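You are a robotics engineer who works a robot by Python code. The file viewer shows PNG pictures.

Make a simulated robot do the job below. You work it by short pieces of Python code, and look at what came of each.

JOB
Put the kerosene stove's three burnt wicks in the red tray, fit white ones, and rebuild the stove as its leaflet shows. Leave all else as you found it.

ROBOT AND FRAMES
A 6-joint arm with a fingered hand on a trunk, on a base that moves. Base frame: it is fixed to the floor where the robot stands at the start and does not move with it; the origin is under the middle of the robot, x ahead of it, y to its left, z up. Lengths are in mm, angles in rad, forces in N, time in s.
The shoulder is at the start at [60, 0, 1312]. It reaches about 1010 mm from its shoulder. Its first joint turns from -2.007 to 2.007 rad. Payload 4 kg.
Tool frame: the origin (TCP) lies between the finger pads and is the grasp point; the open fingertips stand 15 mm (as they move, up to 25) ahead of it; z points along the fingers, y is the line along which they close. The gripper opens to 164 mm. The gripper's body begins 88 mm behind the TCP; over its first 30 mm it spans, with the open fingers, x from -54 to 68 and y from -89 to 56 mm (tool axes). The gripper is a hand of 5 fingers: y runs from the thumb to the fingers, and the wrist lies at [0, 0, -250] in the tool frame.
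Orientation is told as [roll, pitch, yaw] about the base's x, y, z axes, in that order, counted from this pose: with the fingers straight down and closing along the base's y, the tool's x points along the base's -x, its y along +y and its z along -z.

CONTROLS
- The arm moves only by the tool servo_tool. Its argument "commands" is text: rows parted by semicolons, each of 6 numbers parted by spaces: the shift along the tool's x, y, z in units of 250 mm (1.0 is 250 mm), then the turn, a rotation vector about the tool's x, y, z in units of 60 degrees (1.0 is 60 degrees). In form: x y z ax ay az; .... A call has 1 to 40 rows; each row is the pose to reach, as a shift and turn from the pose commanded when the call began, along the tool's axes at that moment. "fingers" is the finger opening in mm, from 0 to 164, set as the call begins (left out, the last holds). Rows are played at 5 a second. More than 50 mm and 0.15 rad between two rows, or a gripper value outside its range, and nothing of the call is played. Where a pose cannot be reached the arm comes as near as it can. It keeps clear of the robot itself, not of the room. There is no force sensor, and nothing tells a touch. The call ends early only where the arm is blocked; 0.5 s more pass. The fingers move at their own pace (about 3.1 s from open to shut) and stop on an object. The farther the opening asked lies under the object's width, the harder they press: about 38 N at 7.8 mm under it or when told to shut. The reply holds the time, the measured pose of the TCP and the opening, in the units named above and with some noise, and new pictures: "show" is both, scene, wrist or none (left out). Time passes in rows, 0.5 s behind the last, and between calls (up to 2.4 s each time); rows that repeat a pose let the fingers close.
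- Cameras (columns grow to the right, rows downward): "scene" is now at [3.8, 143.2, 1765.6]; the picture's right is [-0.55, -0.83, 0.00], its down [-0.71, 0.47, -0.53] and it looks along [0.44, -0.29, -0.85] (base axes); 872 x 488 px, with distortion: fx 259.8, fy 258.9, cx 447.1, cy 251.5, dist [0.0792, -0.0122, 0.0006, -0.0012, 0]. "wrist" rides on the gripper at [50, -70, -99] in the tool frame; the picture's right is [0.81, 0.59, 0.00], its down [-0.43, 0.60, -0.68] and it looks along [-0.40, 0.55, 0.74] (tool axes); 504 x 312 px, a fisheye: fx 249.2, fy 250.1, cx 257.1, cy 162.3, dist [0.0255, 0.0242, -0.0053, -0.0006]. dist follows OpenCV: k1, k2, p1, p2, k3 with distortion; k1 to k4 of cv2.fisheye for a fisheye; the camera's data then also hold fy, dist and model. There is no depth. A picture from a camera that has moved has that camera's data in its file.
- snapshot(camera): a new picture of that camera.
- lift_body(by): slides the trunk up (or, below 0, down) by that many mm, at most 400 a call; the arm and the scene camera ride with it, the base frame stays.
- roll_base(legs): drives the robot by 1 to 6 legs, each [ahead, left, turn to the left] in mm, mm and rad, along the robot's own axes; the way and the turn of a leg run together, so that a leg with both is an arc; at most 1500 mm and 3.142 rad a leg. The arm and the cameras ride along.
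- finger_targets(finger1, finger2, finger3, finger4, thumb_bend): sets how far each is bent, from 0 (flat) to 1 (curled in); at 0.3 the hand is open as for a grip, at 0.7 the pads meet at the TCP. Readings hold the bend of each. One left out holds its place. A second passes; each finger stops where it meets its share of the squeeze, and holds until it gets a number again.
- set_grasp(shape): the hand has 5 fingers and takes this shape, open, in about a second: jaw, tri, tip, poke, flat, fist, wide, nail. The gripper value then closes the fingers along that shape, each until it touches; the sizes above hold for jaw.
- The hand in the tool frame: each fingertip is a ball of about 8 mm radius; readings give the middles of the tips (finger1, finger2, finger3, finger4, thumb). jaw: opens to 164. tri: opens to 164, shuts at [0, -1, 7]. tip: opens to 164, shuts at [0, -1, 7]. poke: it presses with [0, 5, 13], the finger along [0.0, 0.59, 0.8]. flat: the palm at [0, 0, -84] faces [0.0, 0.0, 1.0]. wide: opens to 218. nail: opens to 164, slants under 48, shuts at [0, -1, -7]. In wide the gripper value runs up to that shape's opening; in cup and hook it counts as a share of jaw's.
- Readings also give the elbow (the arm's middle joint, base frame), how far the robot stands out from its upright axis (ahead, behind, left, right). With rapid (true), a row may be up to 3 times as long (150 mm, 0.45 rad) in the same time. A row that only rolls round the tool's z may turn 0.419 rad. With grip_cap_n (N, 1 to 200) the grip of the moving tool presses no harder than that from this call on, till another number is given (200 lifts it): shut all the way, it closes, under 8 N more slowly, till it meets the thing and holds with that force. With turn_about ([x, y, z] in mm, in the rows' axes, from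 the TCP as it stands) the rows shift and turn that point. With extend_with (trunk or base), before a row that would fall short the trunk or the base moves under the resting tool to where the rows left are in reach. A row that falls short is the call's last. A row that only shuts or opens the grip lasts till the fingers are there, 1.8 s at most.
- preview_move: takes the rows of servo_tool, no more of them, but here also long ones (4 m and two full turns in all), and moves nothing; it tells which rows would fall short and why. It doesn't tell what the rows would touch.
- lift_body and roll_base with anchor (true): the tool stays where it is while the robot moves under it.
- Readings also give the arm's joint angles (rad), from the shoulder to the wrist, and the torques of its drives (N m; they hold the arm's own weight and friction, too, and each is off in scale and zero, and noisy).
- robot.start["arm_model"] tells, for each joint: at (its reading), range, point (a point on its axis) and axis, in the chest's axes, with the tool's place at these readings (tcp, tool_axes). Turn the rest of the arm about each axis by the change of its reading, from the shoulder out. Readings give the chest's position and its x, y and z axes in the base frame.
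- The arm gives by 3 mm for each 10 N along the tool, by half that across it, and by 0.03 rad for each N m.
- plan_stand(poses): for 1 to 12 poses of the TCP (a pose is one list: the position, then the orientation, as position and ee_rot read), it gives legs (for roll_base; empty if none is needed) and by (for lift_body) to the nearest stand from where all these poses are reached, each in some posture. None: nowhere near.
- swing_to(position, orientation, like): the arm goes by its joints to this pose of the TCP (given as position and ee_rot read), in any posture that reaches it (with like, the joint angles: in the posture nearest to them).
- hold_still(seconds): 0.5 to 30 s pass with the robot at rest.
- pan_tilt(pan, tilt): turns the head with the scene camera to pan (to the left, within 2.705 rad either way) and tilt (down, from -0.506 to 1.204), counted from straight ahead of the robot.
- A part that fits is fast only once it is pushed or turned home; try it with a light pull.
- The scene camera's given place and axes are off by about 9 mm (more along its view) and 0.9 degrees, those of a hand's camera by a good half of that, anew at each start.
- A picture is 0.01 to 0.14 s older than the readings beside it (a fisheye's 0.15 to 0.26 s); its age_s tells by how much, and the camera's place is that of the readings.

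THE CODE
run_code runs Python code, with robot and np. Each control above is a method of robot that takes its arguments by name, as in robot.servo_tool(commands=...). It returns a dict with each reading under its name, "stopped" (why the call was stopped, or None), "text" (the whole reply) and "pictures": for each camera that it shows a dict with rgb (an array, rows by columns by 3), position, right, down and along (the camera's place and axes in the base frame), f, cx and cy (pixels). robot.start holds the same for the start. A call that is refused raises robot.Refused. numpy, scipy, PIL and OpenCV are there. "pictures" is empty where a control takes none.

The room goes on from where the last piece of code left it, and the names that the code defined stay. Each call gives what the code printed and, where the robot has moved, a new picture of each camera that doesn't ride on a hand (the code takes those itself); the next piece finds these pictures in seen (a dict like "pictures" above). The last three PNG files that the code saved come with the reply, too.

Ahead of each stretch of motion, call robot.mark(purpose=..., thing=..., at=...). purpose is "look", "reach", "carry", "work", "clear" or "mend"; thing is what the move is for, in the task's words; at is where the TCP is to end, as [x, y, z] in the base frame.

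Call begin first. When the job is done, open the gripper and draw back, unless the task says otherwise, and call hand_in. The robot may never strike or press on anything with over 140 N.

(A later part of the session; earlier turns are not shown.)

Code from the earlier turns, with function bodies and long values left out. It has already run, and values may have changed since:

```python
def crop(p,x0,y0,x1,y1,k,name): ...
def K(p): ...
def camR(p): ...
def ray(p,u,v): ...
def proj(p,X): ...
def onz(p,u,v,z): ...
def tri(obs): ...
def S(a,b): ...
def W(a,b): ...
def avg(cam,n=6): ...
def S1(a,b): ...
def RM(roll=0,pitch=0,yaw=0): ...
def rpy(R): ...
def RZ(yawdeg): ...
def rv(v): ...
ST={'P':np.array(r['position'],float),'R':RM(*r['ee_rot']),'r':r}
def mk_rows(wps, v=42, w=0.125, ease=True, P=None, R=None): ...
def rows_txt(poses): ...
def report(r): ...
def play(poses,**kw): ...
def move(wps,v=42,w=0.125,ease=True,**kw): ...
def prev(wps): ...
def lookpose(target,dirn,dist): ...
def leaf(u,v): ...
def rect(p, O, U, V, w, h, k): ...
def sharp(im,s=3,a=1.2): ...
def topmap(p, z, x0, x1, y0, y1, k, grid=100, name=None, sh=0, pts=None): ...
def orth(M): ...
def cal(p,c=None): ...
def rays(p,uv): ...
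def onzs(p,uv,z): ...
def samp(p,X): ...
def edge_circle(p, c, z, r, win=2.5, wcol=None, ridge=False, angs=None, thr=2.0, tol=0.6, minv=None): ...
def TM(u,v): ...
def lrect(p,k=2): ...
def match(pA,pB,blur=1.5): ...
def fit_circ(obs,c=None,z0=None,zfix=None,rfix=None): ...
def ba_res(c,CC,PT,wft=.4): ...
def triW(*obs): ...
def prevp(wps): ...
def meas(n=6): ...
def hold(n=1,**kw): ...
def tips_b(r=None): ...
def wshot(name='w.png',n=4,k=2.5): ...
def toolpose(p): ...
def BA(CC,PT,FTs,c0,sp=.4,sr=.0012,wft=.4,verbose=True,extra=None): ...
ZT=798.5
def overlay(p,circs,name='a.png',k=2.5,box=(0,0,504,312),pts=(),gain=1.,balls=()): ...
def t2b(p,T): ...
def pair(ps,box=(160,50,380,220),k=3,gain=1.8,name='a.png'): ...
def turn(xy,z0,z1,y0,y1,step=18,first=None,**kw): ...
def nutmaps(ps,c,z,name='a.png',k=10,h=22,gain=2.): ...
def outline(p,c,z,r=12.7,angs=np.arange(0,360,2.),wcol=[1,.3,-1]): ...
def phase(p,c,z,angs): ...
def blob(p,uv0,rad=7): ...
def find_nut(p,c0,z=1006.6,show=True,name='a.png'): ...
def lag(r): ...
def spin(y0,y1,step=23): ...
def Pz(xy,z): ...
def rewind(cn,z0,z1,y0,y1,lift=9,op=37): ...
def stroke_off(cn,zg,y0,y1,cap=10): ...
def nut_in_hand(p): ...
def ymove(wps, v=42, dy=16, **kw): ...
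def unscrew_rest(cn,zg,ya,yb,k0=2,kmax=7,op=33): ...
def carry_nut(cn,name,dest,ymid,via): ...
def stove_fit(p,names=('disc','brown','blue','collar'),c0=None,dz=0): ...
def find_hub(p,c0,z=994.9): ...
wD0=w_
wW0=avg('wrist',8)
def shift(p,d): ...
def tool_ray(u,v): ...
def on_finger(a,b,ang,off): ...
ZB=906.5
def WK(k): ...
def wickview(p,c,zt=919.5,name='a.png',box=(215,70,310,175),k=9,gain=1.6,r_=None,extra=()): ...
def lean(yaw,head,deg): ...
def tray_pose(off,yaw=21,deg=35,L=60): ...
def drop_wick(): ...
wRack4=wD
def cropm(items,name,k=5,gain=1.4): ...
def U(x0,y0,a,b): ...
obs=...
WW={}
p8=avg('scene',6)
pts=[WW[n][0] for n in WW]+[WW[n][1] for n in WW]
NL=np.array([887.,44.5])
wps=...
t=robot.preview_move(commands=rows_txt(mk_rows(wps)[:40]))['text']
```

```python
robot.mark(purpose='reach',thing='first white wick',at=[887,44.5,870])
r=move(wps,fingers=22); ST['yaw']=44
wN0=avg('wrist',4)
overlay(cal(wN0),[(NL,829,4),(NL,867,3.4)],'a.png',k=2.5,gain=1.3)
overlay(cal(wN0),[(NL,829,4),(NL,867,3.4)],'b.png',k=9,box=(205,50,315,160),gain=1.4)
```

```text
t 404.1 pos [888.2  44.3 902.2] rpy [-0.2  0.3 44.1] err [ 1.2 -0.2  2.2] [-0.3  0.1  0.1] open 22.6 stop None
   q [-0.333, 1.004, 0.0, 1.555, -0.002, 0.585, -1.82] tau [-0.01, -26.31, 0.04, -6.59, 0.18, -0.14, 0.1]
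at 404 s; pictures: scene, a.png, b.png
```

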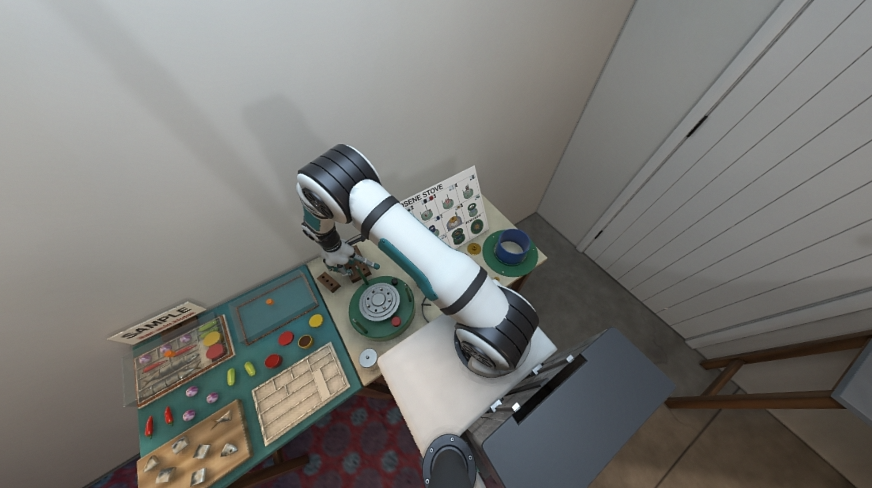

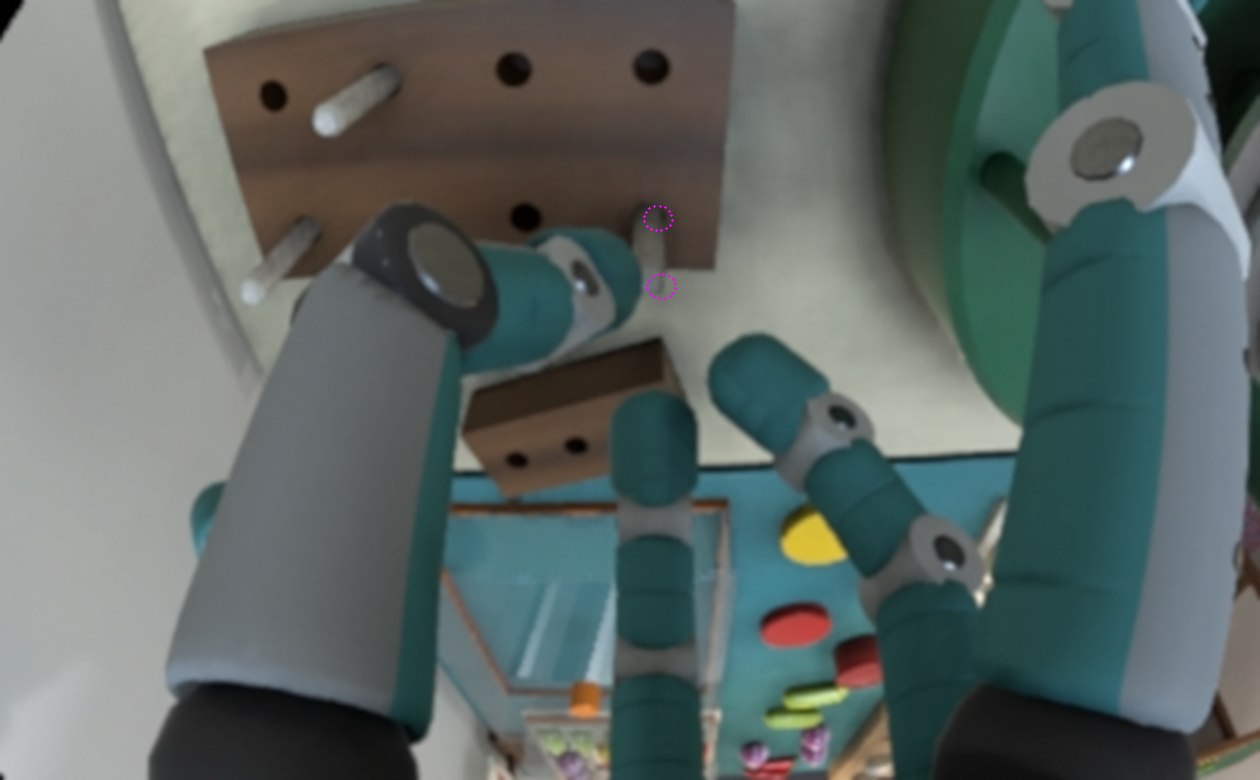

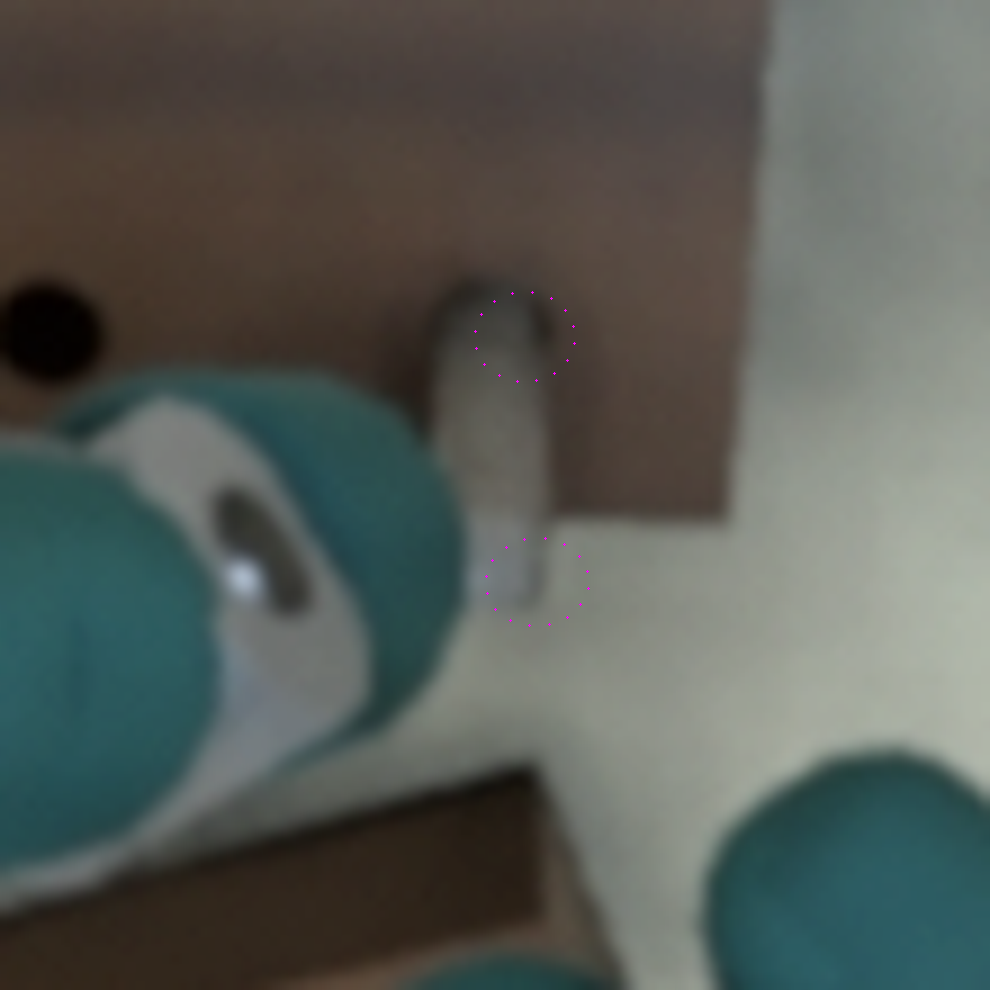

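```python
wN0=avg('wrist',10)
cropm([(wN0,(110,10,180,70))],'a.png',k=14,gain=1.2)
cropm([(wN0,(85,75,145,135)),(wN0,(230,70,290,130))],'b.png',k=12,gain=1.4)
print(toolpose(wN0)[0])
```

```text
[887.45  44.96 900.48]
at 404 s; pictures: a.png, b.png
```

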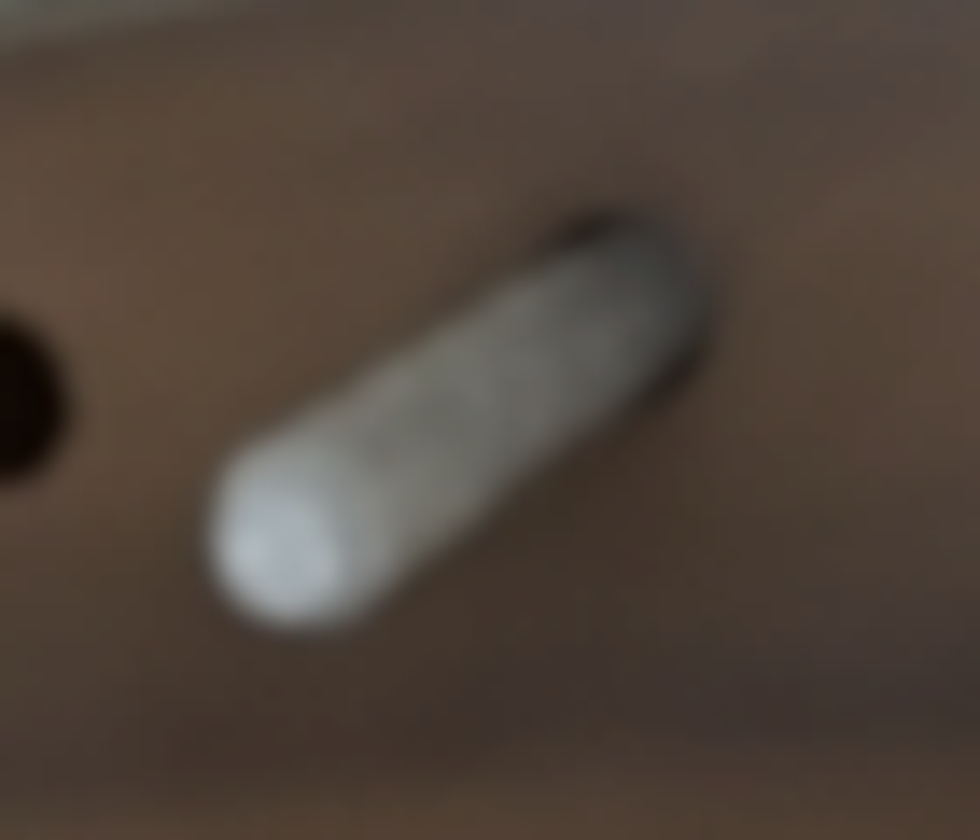

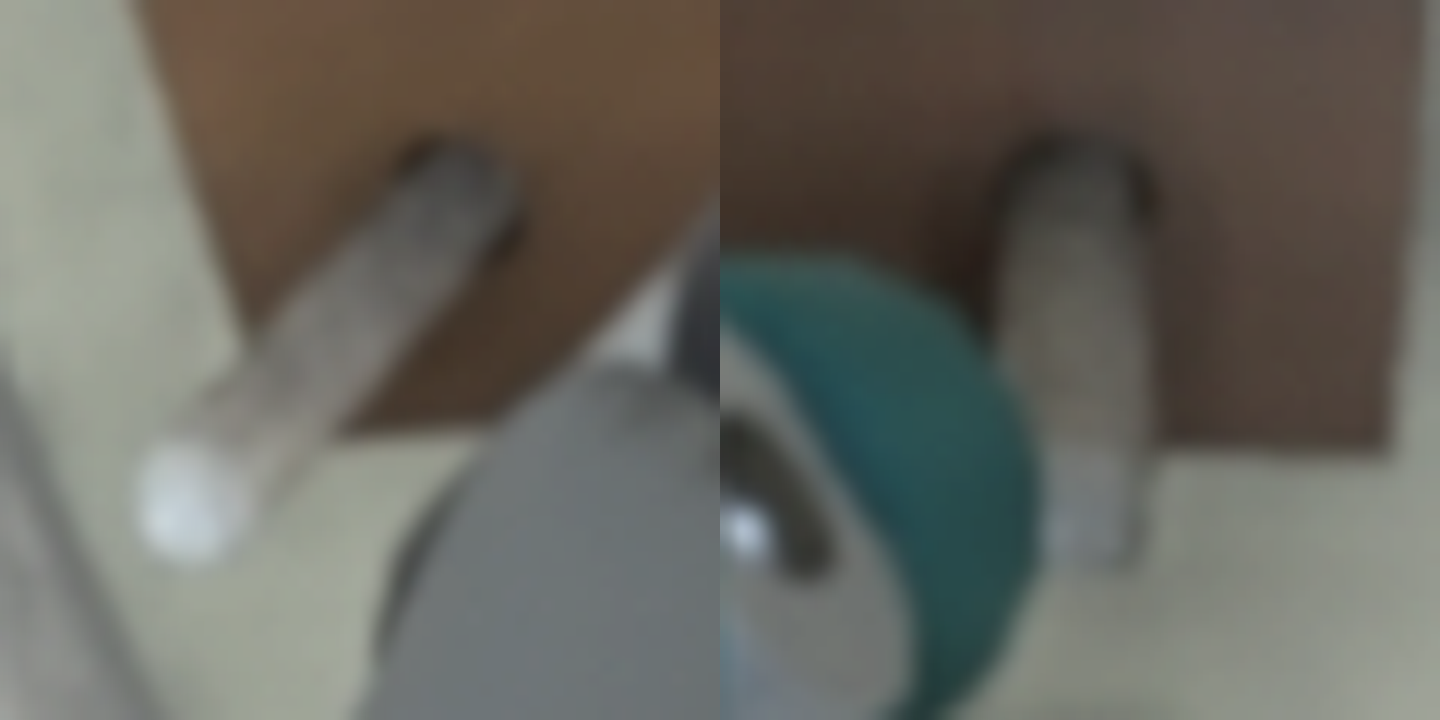

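```python
new={'RT':((129.7,48.4),(153.8,31.3)),'FL':((100.2,116.8),(122.7,91.2)),'NL':((259.9,113.5),(259.2,86.2))}
c0=cal(wN0)
for n,o in obs.items():
    t,e=tri([(cal(p),*U(x0,y0,*a)) for p,x0,y0,a,b in o]+[(c0,*new[n][0])]*3); b_,e2=tri([(cal(p),*U(x0,y0,*b)) for p,x0,y0,a,b in o]+[(c0,*new[n][1])]*3)
    print(n,t.round(1),e[:-2],b_.round(1),e2[:-2])
for z in [826,828,830,832]:
    print(z,[onz(c0,*new[n][1],z).round(1) for n in new])
    out=[]
    for n in new:
        b_=onz(c0,*new[n][1],z); zs=np.arange(850,880,.1); e=[np.linalg.norm(proj(c0,[b_[0],b_[1],q])[0]-new[n][0]) for q in zs]; out.append((round(zs[np.argmin(e)],1),round(min(e),1)))
    print('   tops',out)
topmap(c0,829,850,1040,-30,100,6,grid=10,name='a.png')
```

```text
NL [889.2  45.8 864.2] [array([-0.8,  1. ]), array([-0.8, -0.6]), array([ 0.4, -1. ]), array([ 0.3, -0.3])] [889.4  45.4 827. ] [array([-1.5,  0.8]), array([-0. , -1.1]), array([-0.1, -1. ]), array([0. , 0.4])]
RT [967.2  11.3 863.4] [array([-1.3,  0.8]), array([-1.4, -0.8]), array([ 0.1, -1.6]), array([0.3, 0.2]), array([ 0.4, -0.1])] [965.9  10.4 827.8] [array([-1.4,  0.5]), array([-0.8, -1.2]), array([-0.2, -1.2]), array([0.6, 0.4]), array([0.2, 0.1])]
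FL [998.4  60.3 862.1] [array([-0.5,  0.6]), array([-0.9, -0.6]), array([ 0.8, -0.6]), array([0., 0.])] [997.1  59.1 825.8] [array([-0.4,  0.2]), array([-0.3, -1.1]), array([0.8, 0.3]), array([ 0., -0.])]
826 [array([966.7,  10.7, 826. ]), array([997.,  59., 826.]), array([889.4,  45.6, 826. ])]
   tops [(np.float64(865.0), np.float64(0.1)), (np.float64(864.0), np.float64(0.2)), (np.float64(864.9), np.float64(0.1))]
828 [array([965.9,  10.2, 828. ]), array([995.9,  58. , 828. ]), array([889.6,  44.7, 828. ])]
   tops [(np.float64(866.5), np.float64(0.1)), (np.float64(865.5), np.float64(0.2)), (np.float64(866.4), np.float64(0.1))]
830 [array([965.2,   9.7, 830. ]), array([994.7,  56.9, 830. ]), array([889.7,  43.8, 830. ])]
   tops [(np.float64(868.1), np.float64(0.1)), (np.float64(867.0), np.float64(0.2)), (np.float64(868.0), np.float64(0.1))]
832 [array([964.4,   9.2, 832. ]), array([993.6,  55.8, 832. ]), array([889.9,  42.9, 832. ])]
   tops [(np.float64(869.6), np.float64(0.1)), (np.float64(868.6), np.float64(0.2)), (np.float64(869.5), np.float64(0.1))]
at 404 s; pictures: a.png
```

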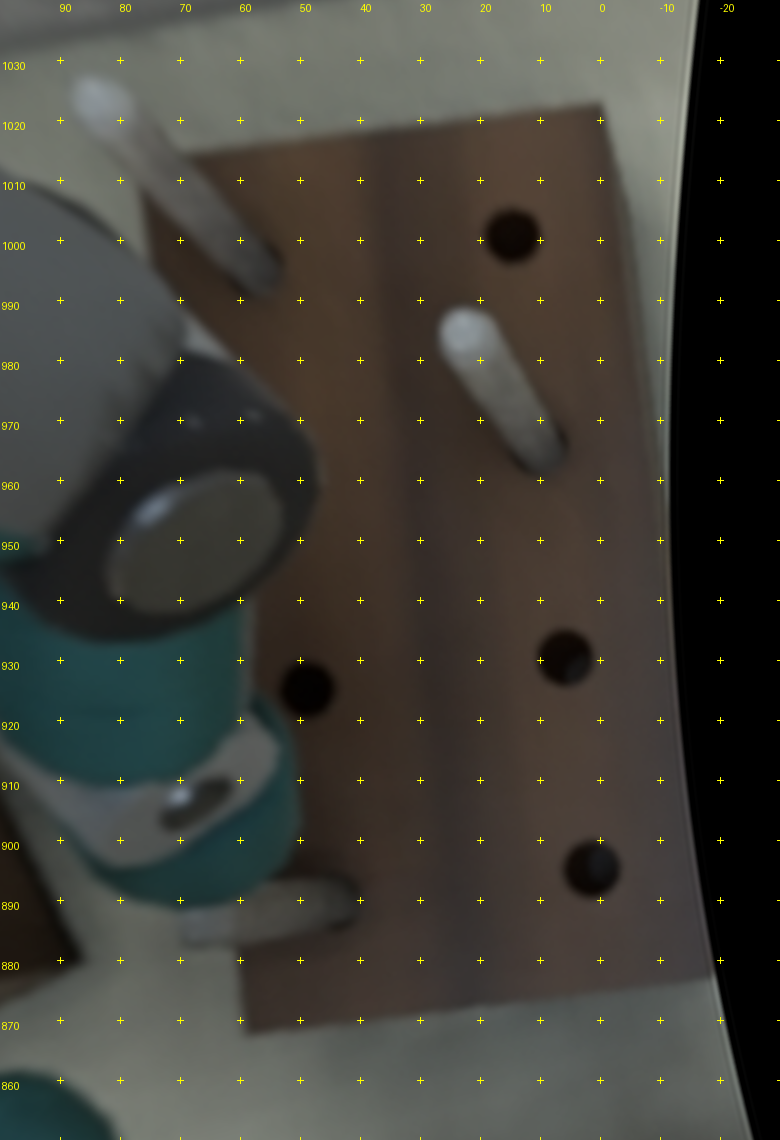

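```python
NL=np.array([889.4,45.5]); RT=np.array([966.6,10.6]); FL=np.array([997.,59.])
r=ymove([(Pz(NL-[.3,.3],880),44,14),(Pz(NL-[.3,.3],869),44,8),(Pz(NL-[.3,.3],867.3),44,2)],ease=False,fingers=17)
wN1=avg('wrist',6); print(toolpose(wN1)[0])
overlay(cal(wN1),[(NL,826.3,4.5),(NL,865,2.5)],'b.png',k=9,box=(205,70,315,180),gain=1.5,balls=t2b(wN1,r['fingertips'])[[1,2,4]])
```

```text
t 405.4 pos [888.8  45.3 867.8] rpy [-0.2  0.3 44.1] err [-0.3  0.1  0.5] [-0.3  0.1  0.1] open 19.5 stop None
   q [-0.333, 1.082, 0.0, 1.508, -0.003, 0.555, -1.82] tau [0.08, -25.43, 0.36, -6.77, 0.09, -0.13, 0.14]
[889.31  44.57 866.4 ]
at 405 s; pictures: scene, b.png
```

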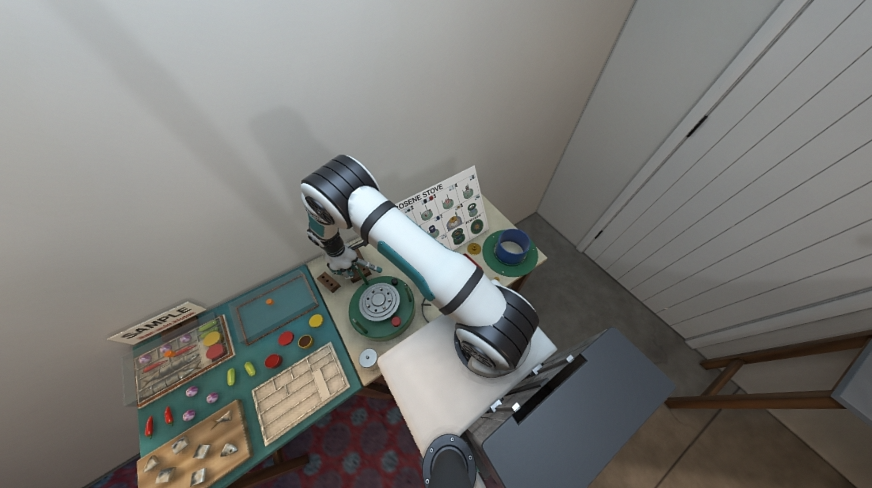

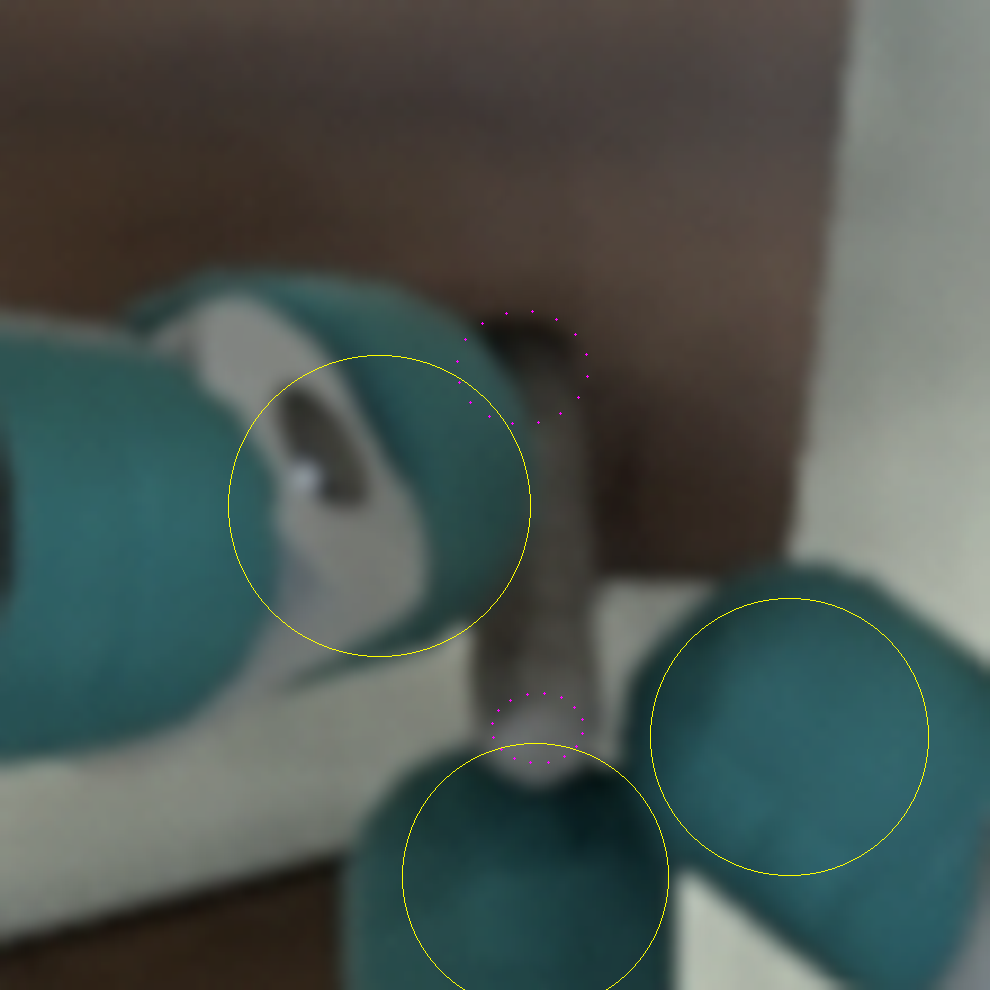

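```python
wN1=avg('wrist',10); c1=cal(wN1); print(toolpose(wN1)[0])
print(tri([(c0,*new['NL'][0]),(c1,264.3,152.5)])); print(tri([(c0,*new['NL'][1]),(c1,262.8,110.8)]))
for z in [825,826.3,828]:
    b_=onz(c1,262.8,110.8,z); zs=np.arange(850,880,.1); e=[np.linalg.norm(proj(c1,[b_[0],b_[1],q])[0]-[264.3,152.5]) for q in zs]; print(b_.round(1),zs[np.argmin(e)].round(1),min(e))
topmap(c1,826.3,850,1040,-30,100,6,grid=10,name='a.png')
pair([wN1,wW0],box=(215,90,315,180),k=7,name='b.png'); print(toolpose(wW0)[0])
```

```text
[889.31  44.57 866.4 ]
(array([889.97,  42.36, 870.36]), [array([-0.1,  0. ]), array([ 0.1, -0. ])])
(array([889.56,  44.35, 828.71]), [array([ 0.1, -0. ]), array([-0.1,  0. ])])
[889.1  46.5 825. ] 865.4 0.34404204357133167
[889.2  45.7 826.3] 866.3 0.3424300096295866
[889.4  44.7 828. ] 867.5 0.34365922956526146
[ 706.16  -22.45 1028.3 ]
at 405 s; pictures: a.png, b.png
```

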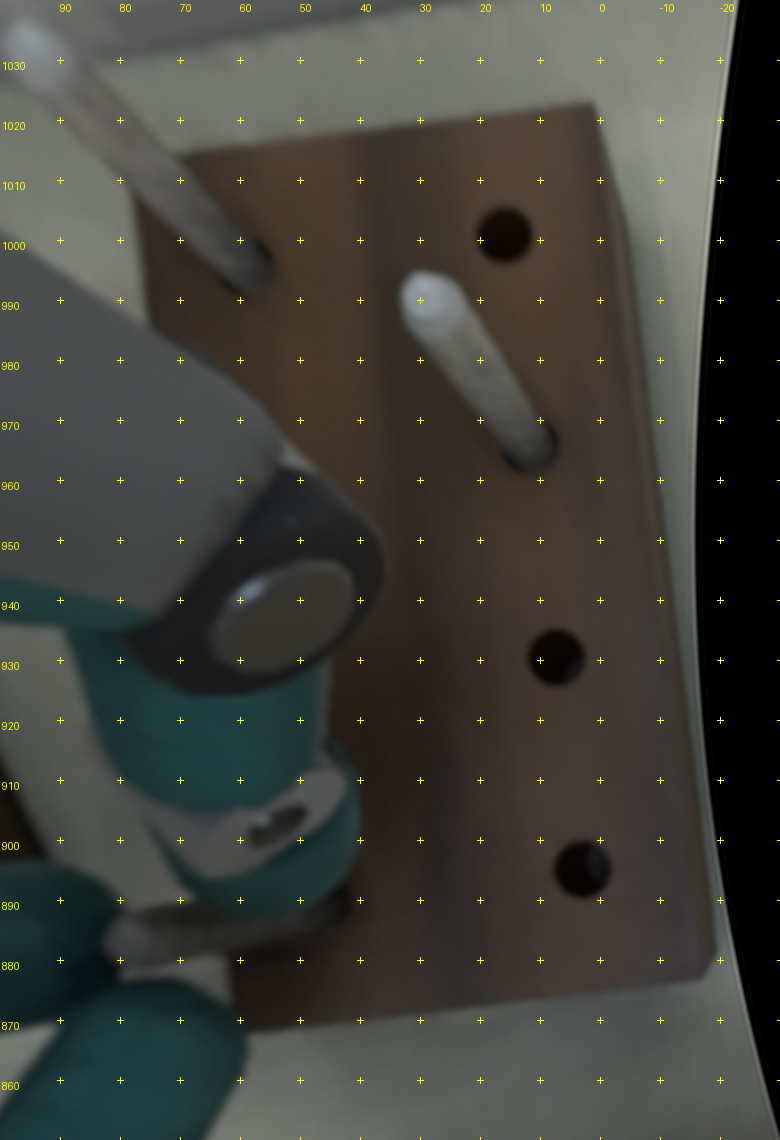

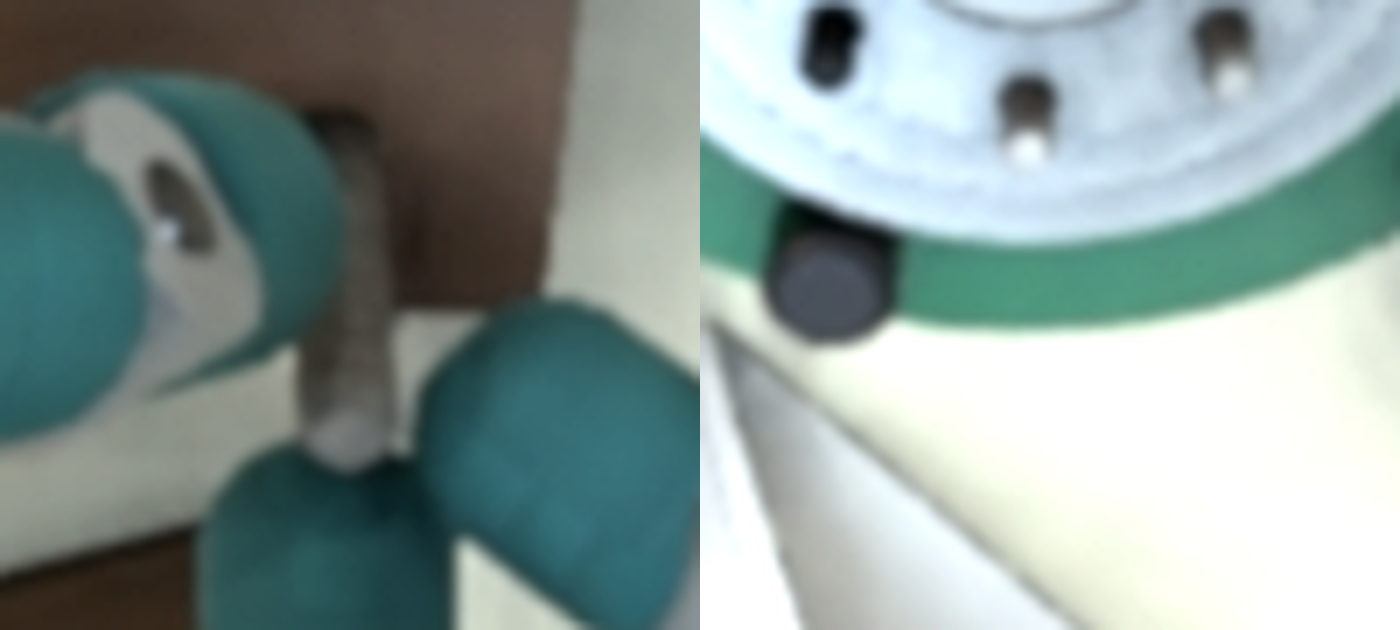

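```python
g=Pz(NL-[.3,.1],868.8)
r=play([(g,RZ(44))]*3,fingers=0,grip_cap_n=10); lag(r)
wN2=avg('wrist',6); print(toolpose(wN2)[0])
pair([wN2,wRack4],box=(215,90,315,180),k=7,name='b.png',gain=2.2)
```

```text
t 406.6 pos [889.1  44.1 869. ] rpy [-0.2  0.3 44.1] err [ 0.  -1.3  0.2] [-0.3  0.1  0.1] open 10.4 stop None
   q [-0.332, 1.079, 0.0, 1.51, -0.003, 0.553, -1.82] tau [-0.41, -25.99, -0.14, -6.69, 0.04, -0.11, 0.11]
   lag [-0.  1.  1.  0. -4.] R [117.1  11.8  13.5 117.7  11.8] z [-10.3   6.1   6.4 -10.2   5.3]
[888.88  43.26 867.75]
at 407 s; pictures: scene, b.png
```

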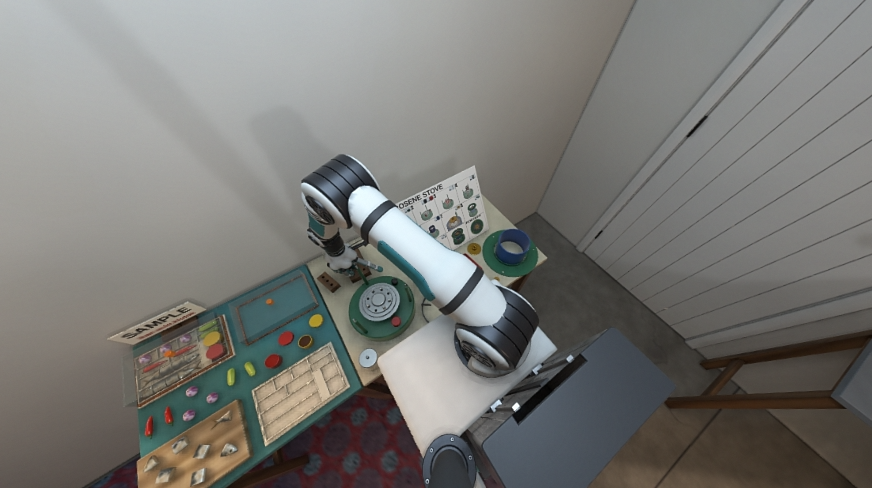

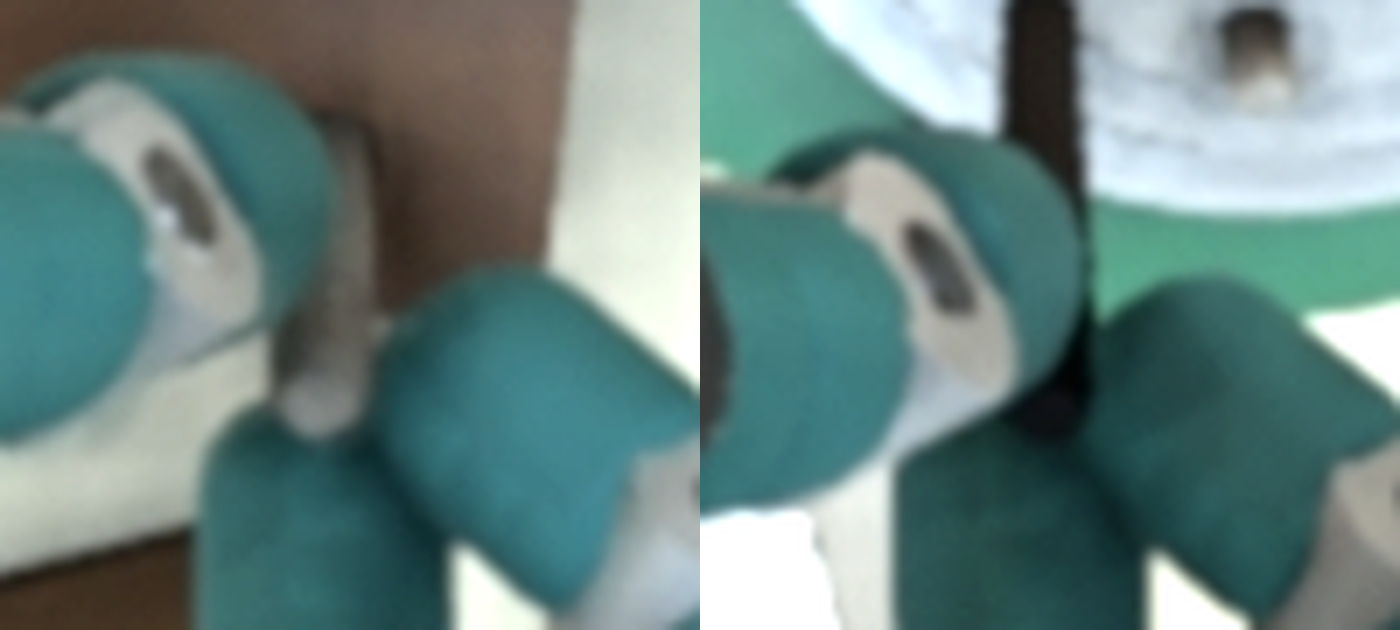

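```python
r=hold(1); lag(r)
wN3=avg('wrist',4)
robot.mark(purpose='carry',thing='first white wick',at=[726.2,9.5,922.5])
r=play([(Pz(g,z),RZ(44)) for z in [871,876,884,894,906,914]]); lag(r)
wN4=avg('wrist',6)
pair([wN3,wN4,wRack4],box=(225,70,300,170),k=6,name='b.png',gain=2.0)
```

```text
t 407.7 pos [888.9  44.2 869. ] rpy [-0.1  0.3 44.1] err [-0.2 -1.2  0.2] [-0.2  0.2  0.1] open 2.4 stop None
   q [-0.332, 1.079, 0.0, 1.51, -0.002, 0.555, -1.822] tau [0.65, -26.05, 0.16, -6.61, 0.08, -0.11, 0.0]
   lag [ -0. -22.  16.   0.   2.] R [113.4   6.6   6.1 108.6  13.9] z [-7.3  9.7  9.2 -2.8  7. ]
t 409.4 pos [887.9  46.2 914.7] rpy [-0.2  0.3 44.1] err [-1.2  0.8  0.7] [-0.3  0.1  0.1] open 3.8 stop None
   q [-0.335, 0.972, 0.0, 1.567, -0.003, 0.604, -1.819] tau [0.03, -25.15, -0.09, -7.11, 0.16, 0.05, 0.08]
   lag [ -0. -29.  23.  -0.  -1.] R [93.4  7.   5.6 95.6 14. ] z [4.6 8.8 9.6 3.8 5.7]
at 409 s; pictures: scene, b.png
```

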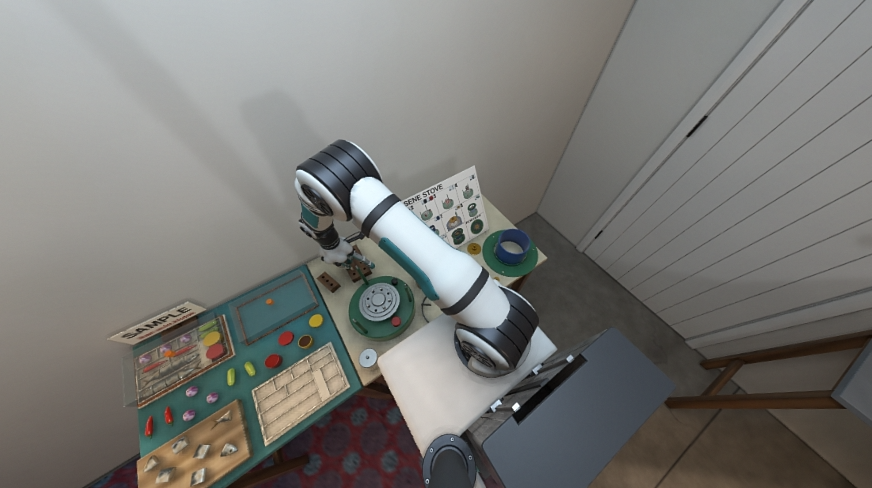

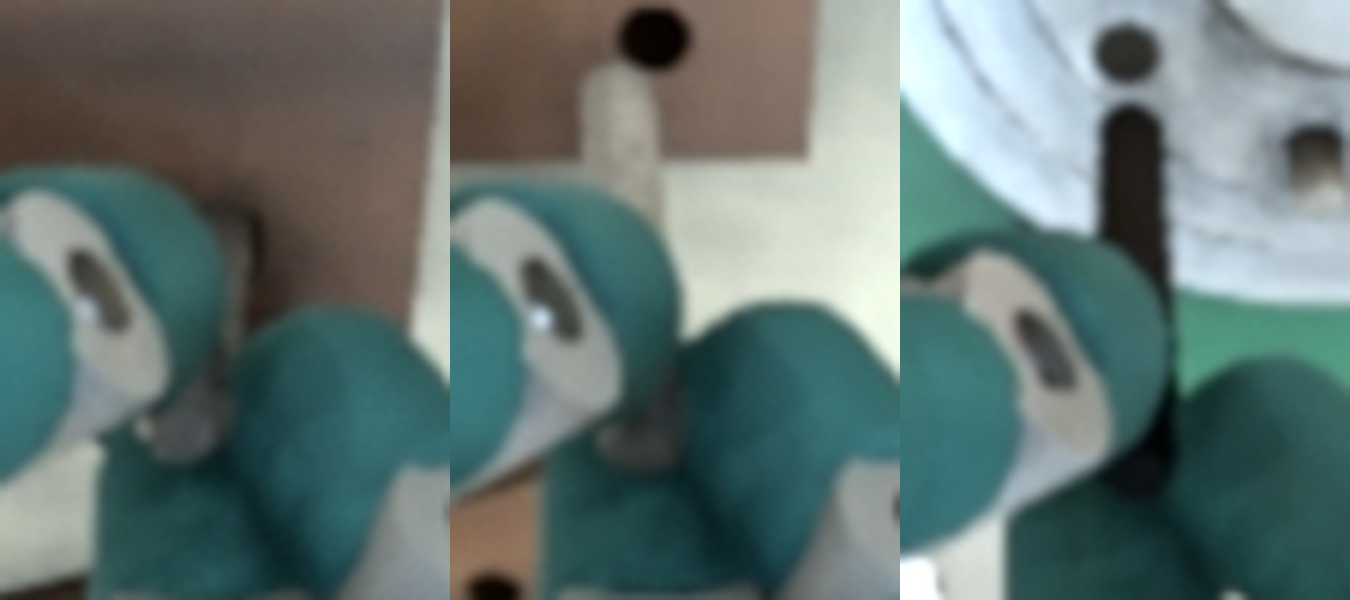

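```python
def tool_ray(p,u,v):
    c=cal(p); P,R=toolpose(p); return R.T@(np.array(c['position'])-P), R.T@ray(c,u,v)
def tool_onz(p,u,v,z):
    o,d=tool_ray(p,u,v); return o+d*(z-o[2])/d[2]
wN4=avg('wrist',10)
cropm([(wN4,(238,68,278,108)),(wRack4,(243,70,283,110))],'a.png',k=18,gain=1.6)
for z in [0,2,4]: print('top',tool_onz(wN4,256.5,142,z).round(1),'burnt',tool_onz(wRack4,264.5,148.5,z).round(1))
for z in [58,60,62,64]: print(tool_onz(wN4,253,84.5,z).round(1),'burnt',tool_onz(wRack4,262.9,91.5,z).round(1))
print(ST['r']['fingertips'])
```

```text
top [-0.1 -6.8  0. ] burnt [ 0.7 -1.3  0. ]
top [-1.  -5.5  2. ] burnt [-0.2  0.1  2. ]
top [-1.9 -4.3  4. ] burnt [-1.1  1.5  4. ]
[ -0.3 -10.3  58. ] burnt [ 1.9 -2.3 58. ]
[-0.9 -9.6 60. ] burnt [ 1.4 -1.4 60. ]
[-1.5 -8.8 62. ] burnt [ 0.8 -0.6 62. ]
[-2.1 -8.1 64. ] burnt [ 0.3  0.3 64. ]
[[88.7, -29.3, 4.6], [6.3, 3.0, 8.8], [-4.8, 2.9, 9.6], [-91.0, -29.3, 3.8], [-0.3, -14.0, 5.7]]
at 409 s; pictures: a.png
```

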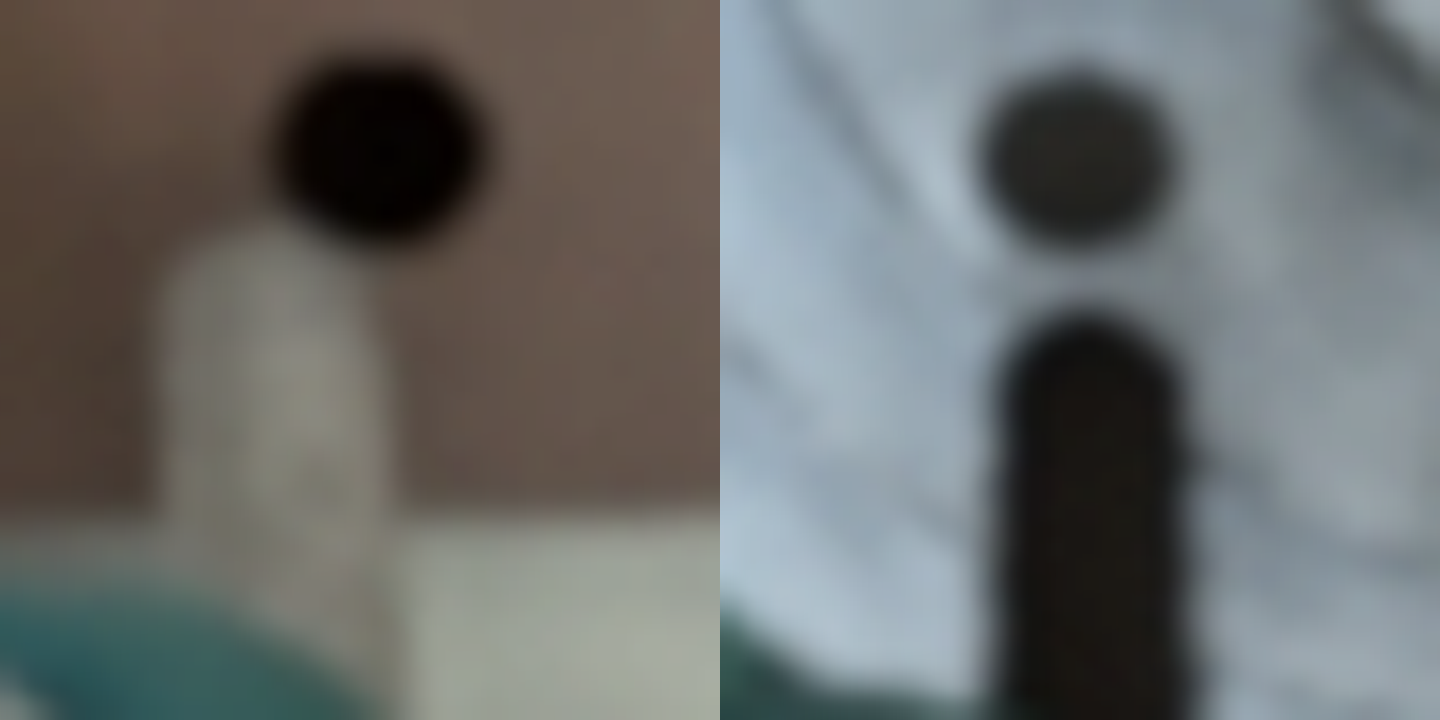

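```python
def wick_R(T,B,yaw):
    d=(B-T)/np.linalg.norm(B-T); R0=RZ(yaw); a=R0@d; b=np.array([0,0,-1.]); ax=np.cross(a,b); s=np.linalg.norm(ax)
    return rv(ax/s*np.arcsin(s))@R0
T1=np.array([-.5,-5.0,2.3]); B1=np.array([-1.3,-9.3,62.3])
R1=wick_R(T1,B1,41); H1=np.array([726.2,9.5])
def tip_at(H,z,R,B): return Pz(H,z)-R@B
print(tip_at(H1,916.5,R1,B1))
wps=[([888,47,1000],RZ(44),36),([868,54,1033],RZ(44),36),([800,55,1036],R1,36),(tip_at(H1,958,R1,B1)+[4,4,0],R1,32),(tip_at(H1,925,R1,B1),R1,20),(tip_at(H1,916.5,R1,B1),R1,7)]
r=move(wps); lag(r)
wN5=avg('wrist',10)
overlay(cal(wN5),[(H1,ZB,4)]+[(WK(k),ZB,4) for k in (0,2)],'a.png',k=2.5,gain=1.1)
overlay(cal(wN5),[(H1,ZB,4)],'b.png',k=18,box=(230,60,280,110),gain=1.2)
```

```text
[722.68  12.83 979.32]
t 412.3 pos [723.1  14.3 979.5] rpy [ 4.   0.9 40.8] err [0.4 1.5 0.2] [-0.2  0.1 -0.2] open 3.6 stop None
   q [-0.421, 0.581, 0.0, 2.149, 0.166, 0.438, -1.831] tau [0.05, -19.08, 0.1, -5.59, 0.21, -0.11, 0.06]
   lag [ -0. -29.  14.  -0.   0.] R [93.4  7.   6.  93.6 12.7] z [4.6 8.8 9.8 5.1 5.9]
at 412 s; pictures: scene, a.png, b.png
```

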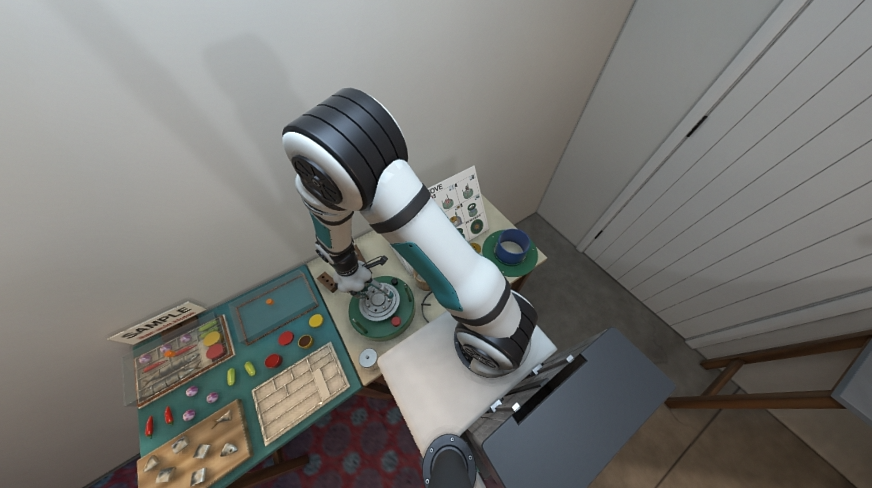

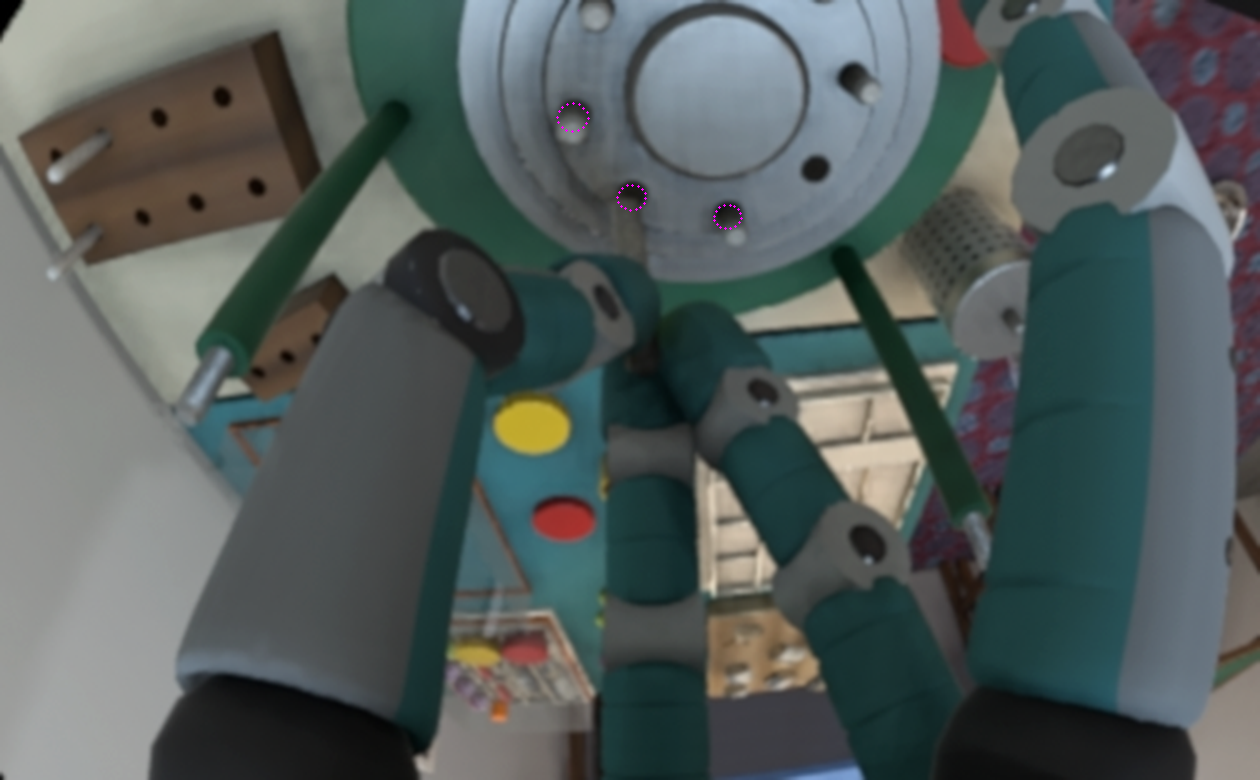

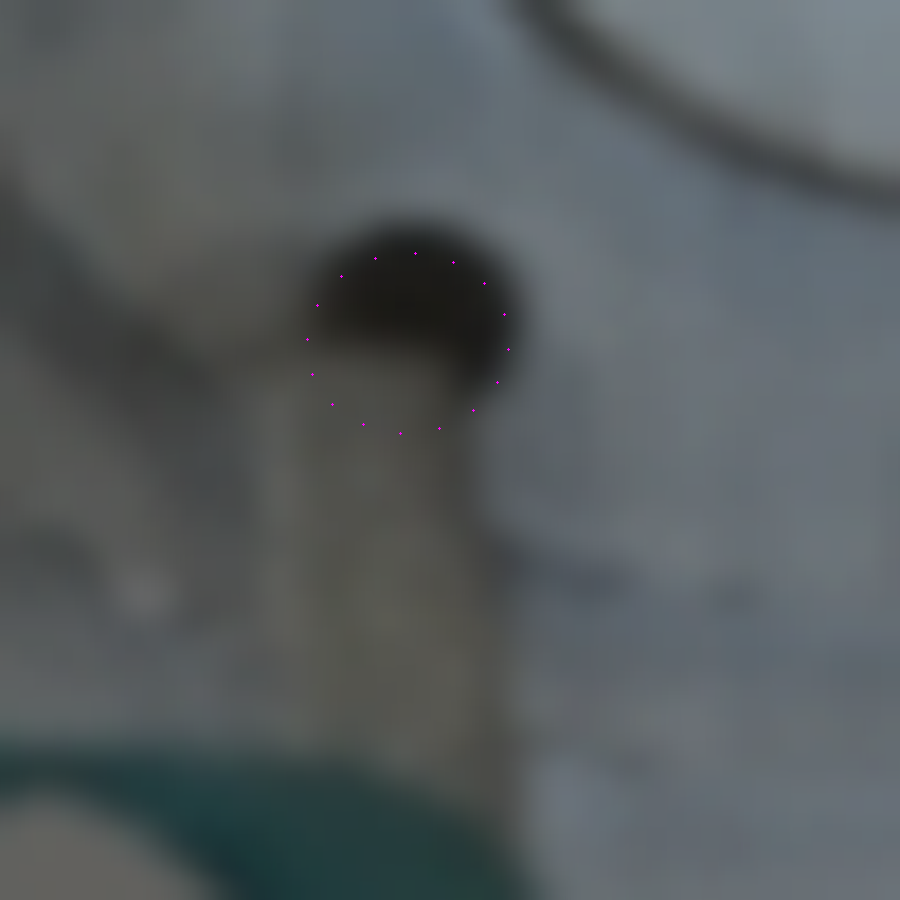

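```python
pair([wN4,wN5],box=(230,65,285,165),k=10,name='a.png',gain=2.2)
c5=cal(wN5); P5,R5=toolpose(wN5); print(P5)
print('hole',onz(c5,252.6,77.1,ZB).round(2))
for z in [58,60.3,62]:
    q=tool_onz(wN5,249.9,83.1,z); print(q.round(1),(P5+R5@q).round(2))
print(ST['r']['fingertips'])
```

```text
[722.72  11.65 980.2 ]
hole [725.98   8.27 906.5 ]
[ -1.4 -12.3  58. ] [728.54   5.56 921.5 ]
[ -2.  -11.5  60.3] [728.4    6.7  919.25]
[ -2.5 -10.9  62. ] [728.29   7.55 917.58]
[[88.7, -29.3, 4.6], [6.3, 3.0, 8.8], [-4.6, 3.9, 9.8], [-89.1, -28.7, 5.1], [0.0, -12.7, 5.9]]
at 412 s; pictures: a.png
```

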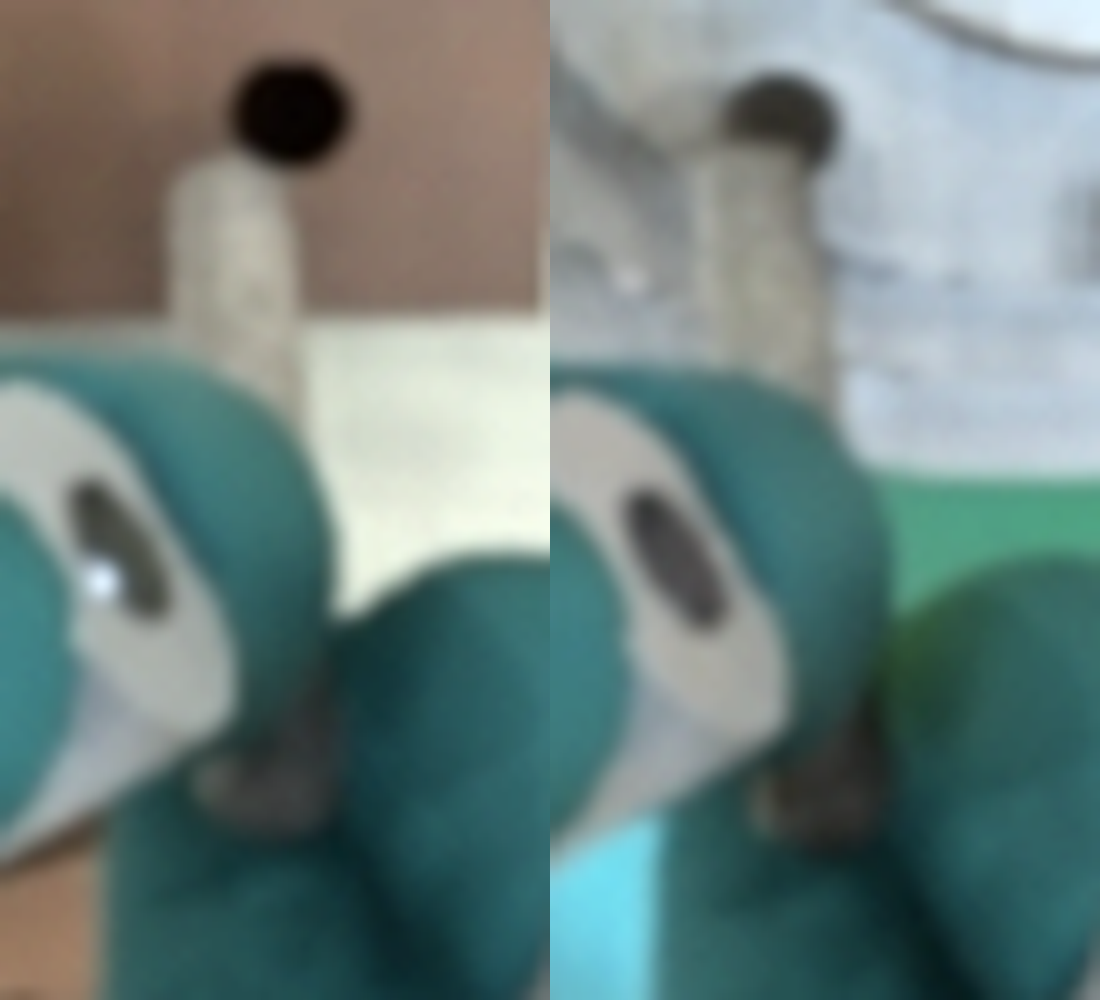

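```python
T1=np.array([-.3,-4.3,2.3]); B1=np.array([-2.1,-12.0,62.3])
R1b=wick_R(T1,B1,41)
# present commanded tip, and the correction seen in the picture
tip_cmd=ST['P']+ST['R']@B1
tip_seen=P5+R5@B1; hole=onz(c5,252.6,77.1,ZB)
H1c=tip_cmd[:2]+(hole-tip_seen)[:2]; print(tip_cmd,tip_seen,H1c)
r=move([(tip_at(H1c,911,R1b,B1),R1b,4),(tip_at(H1c,910,R1b,B1),R1b,1)],w=0.04,ease=False); lag(r)
wN6=avg('wrist',10)
overlay(cal(wN6),[(hole,ZB,4)],'b.png',k=18,box=(225,58,275,108),gain=1.5)
pair([wN5,wN6],box=(230,65,285,165),k=10,name='a.png',gain=2.2)
```

```text
[728.57   7.99 916.3 ] [728.65   6.45 917.22] [725.9    9.82]
t 413.4 pos [722.8  13.3 974.5] rpy [ 7.4  1.6 40.9] err [-0.3  0.6  1.1] [ 0.1 -0.  -0.2] open 3.6 stop None
   q [-0.386, 0.606, 0.0, 2.133, 0.283, 0.466, -1.969] tau [0.42, -18.28, -0.15, -5.45, 0.11, 0.15, 0.14]
   lag [ -0. -29.  14.  -0.   0.] R [93.4  5.1  6.  93.6 12.7] z [4.6 9.4 9.8 5.1 5.9]
at 413 s; pictures: scene, b.png, a.png
```

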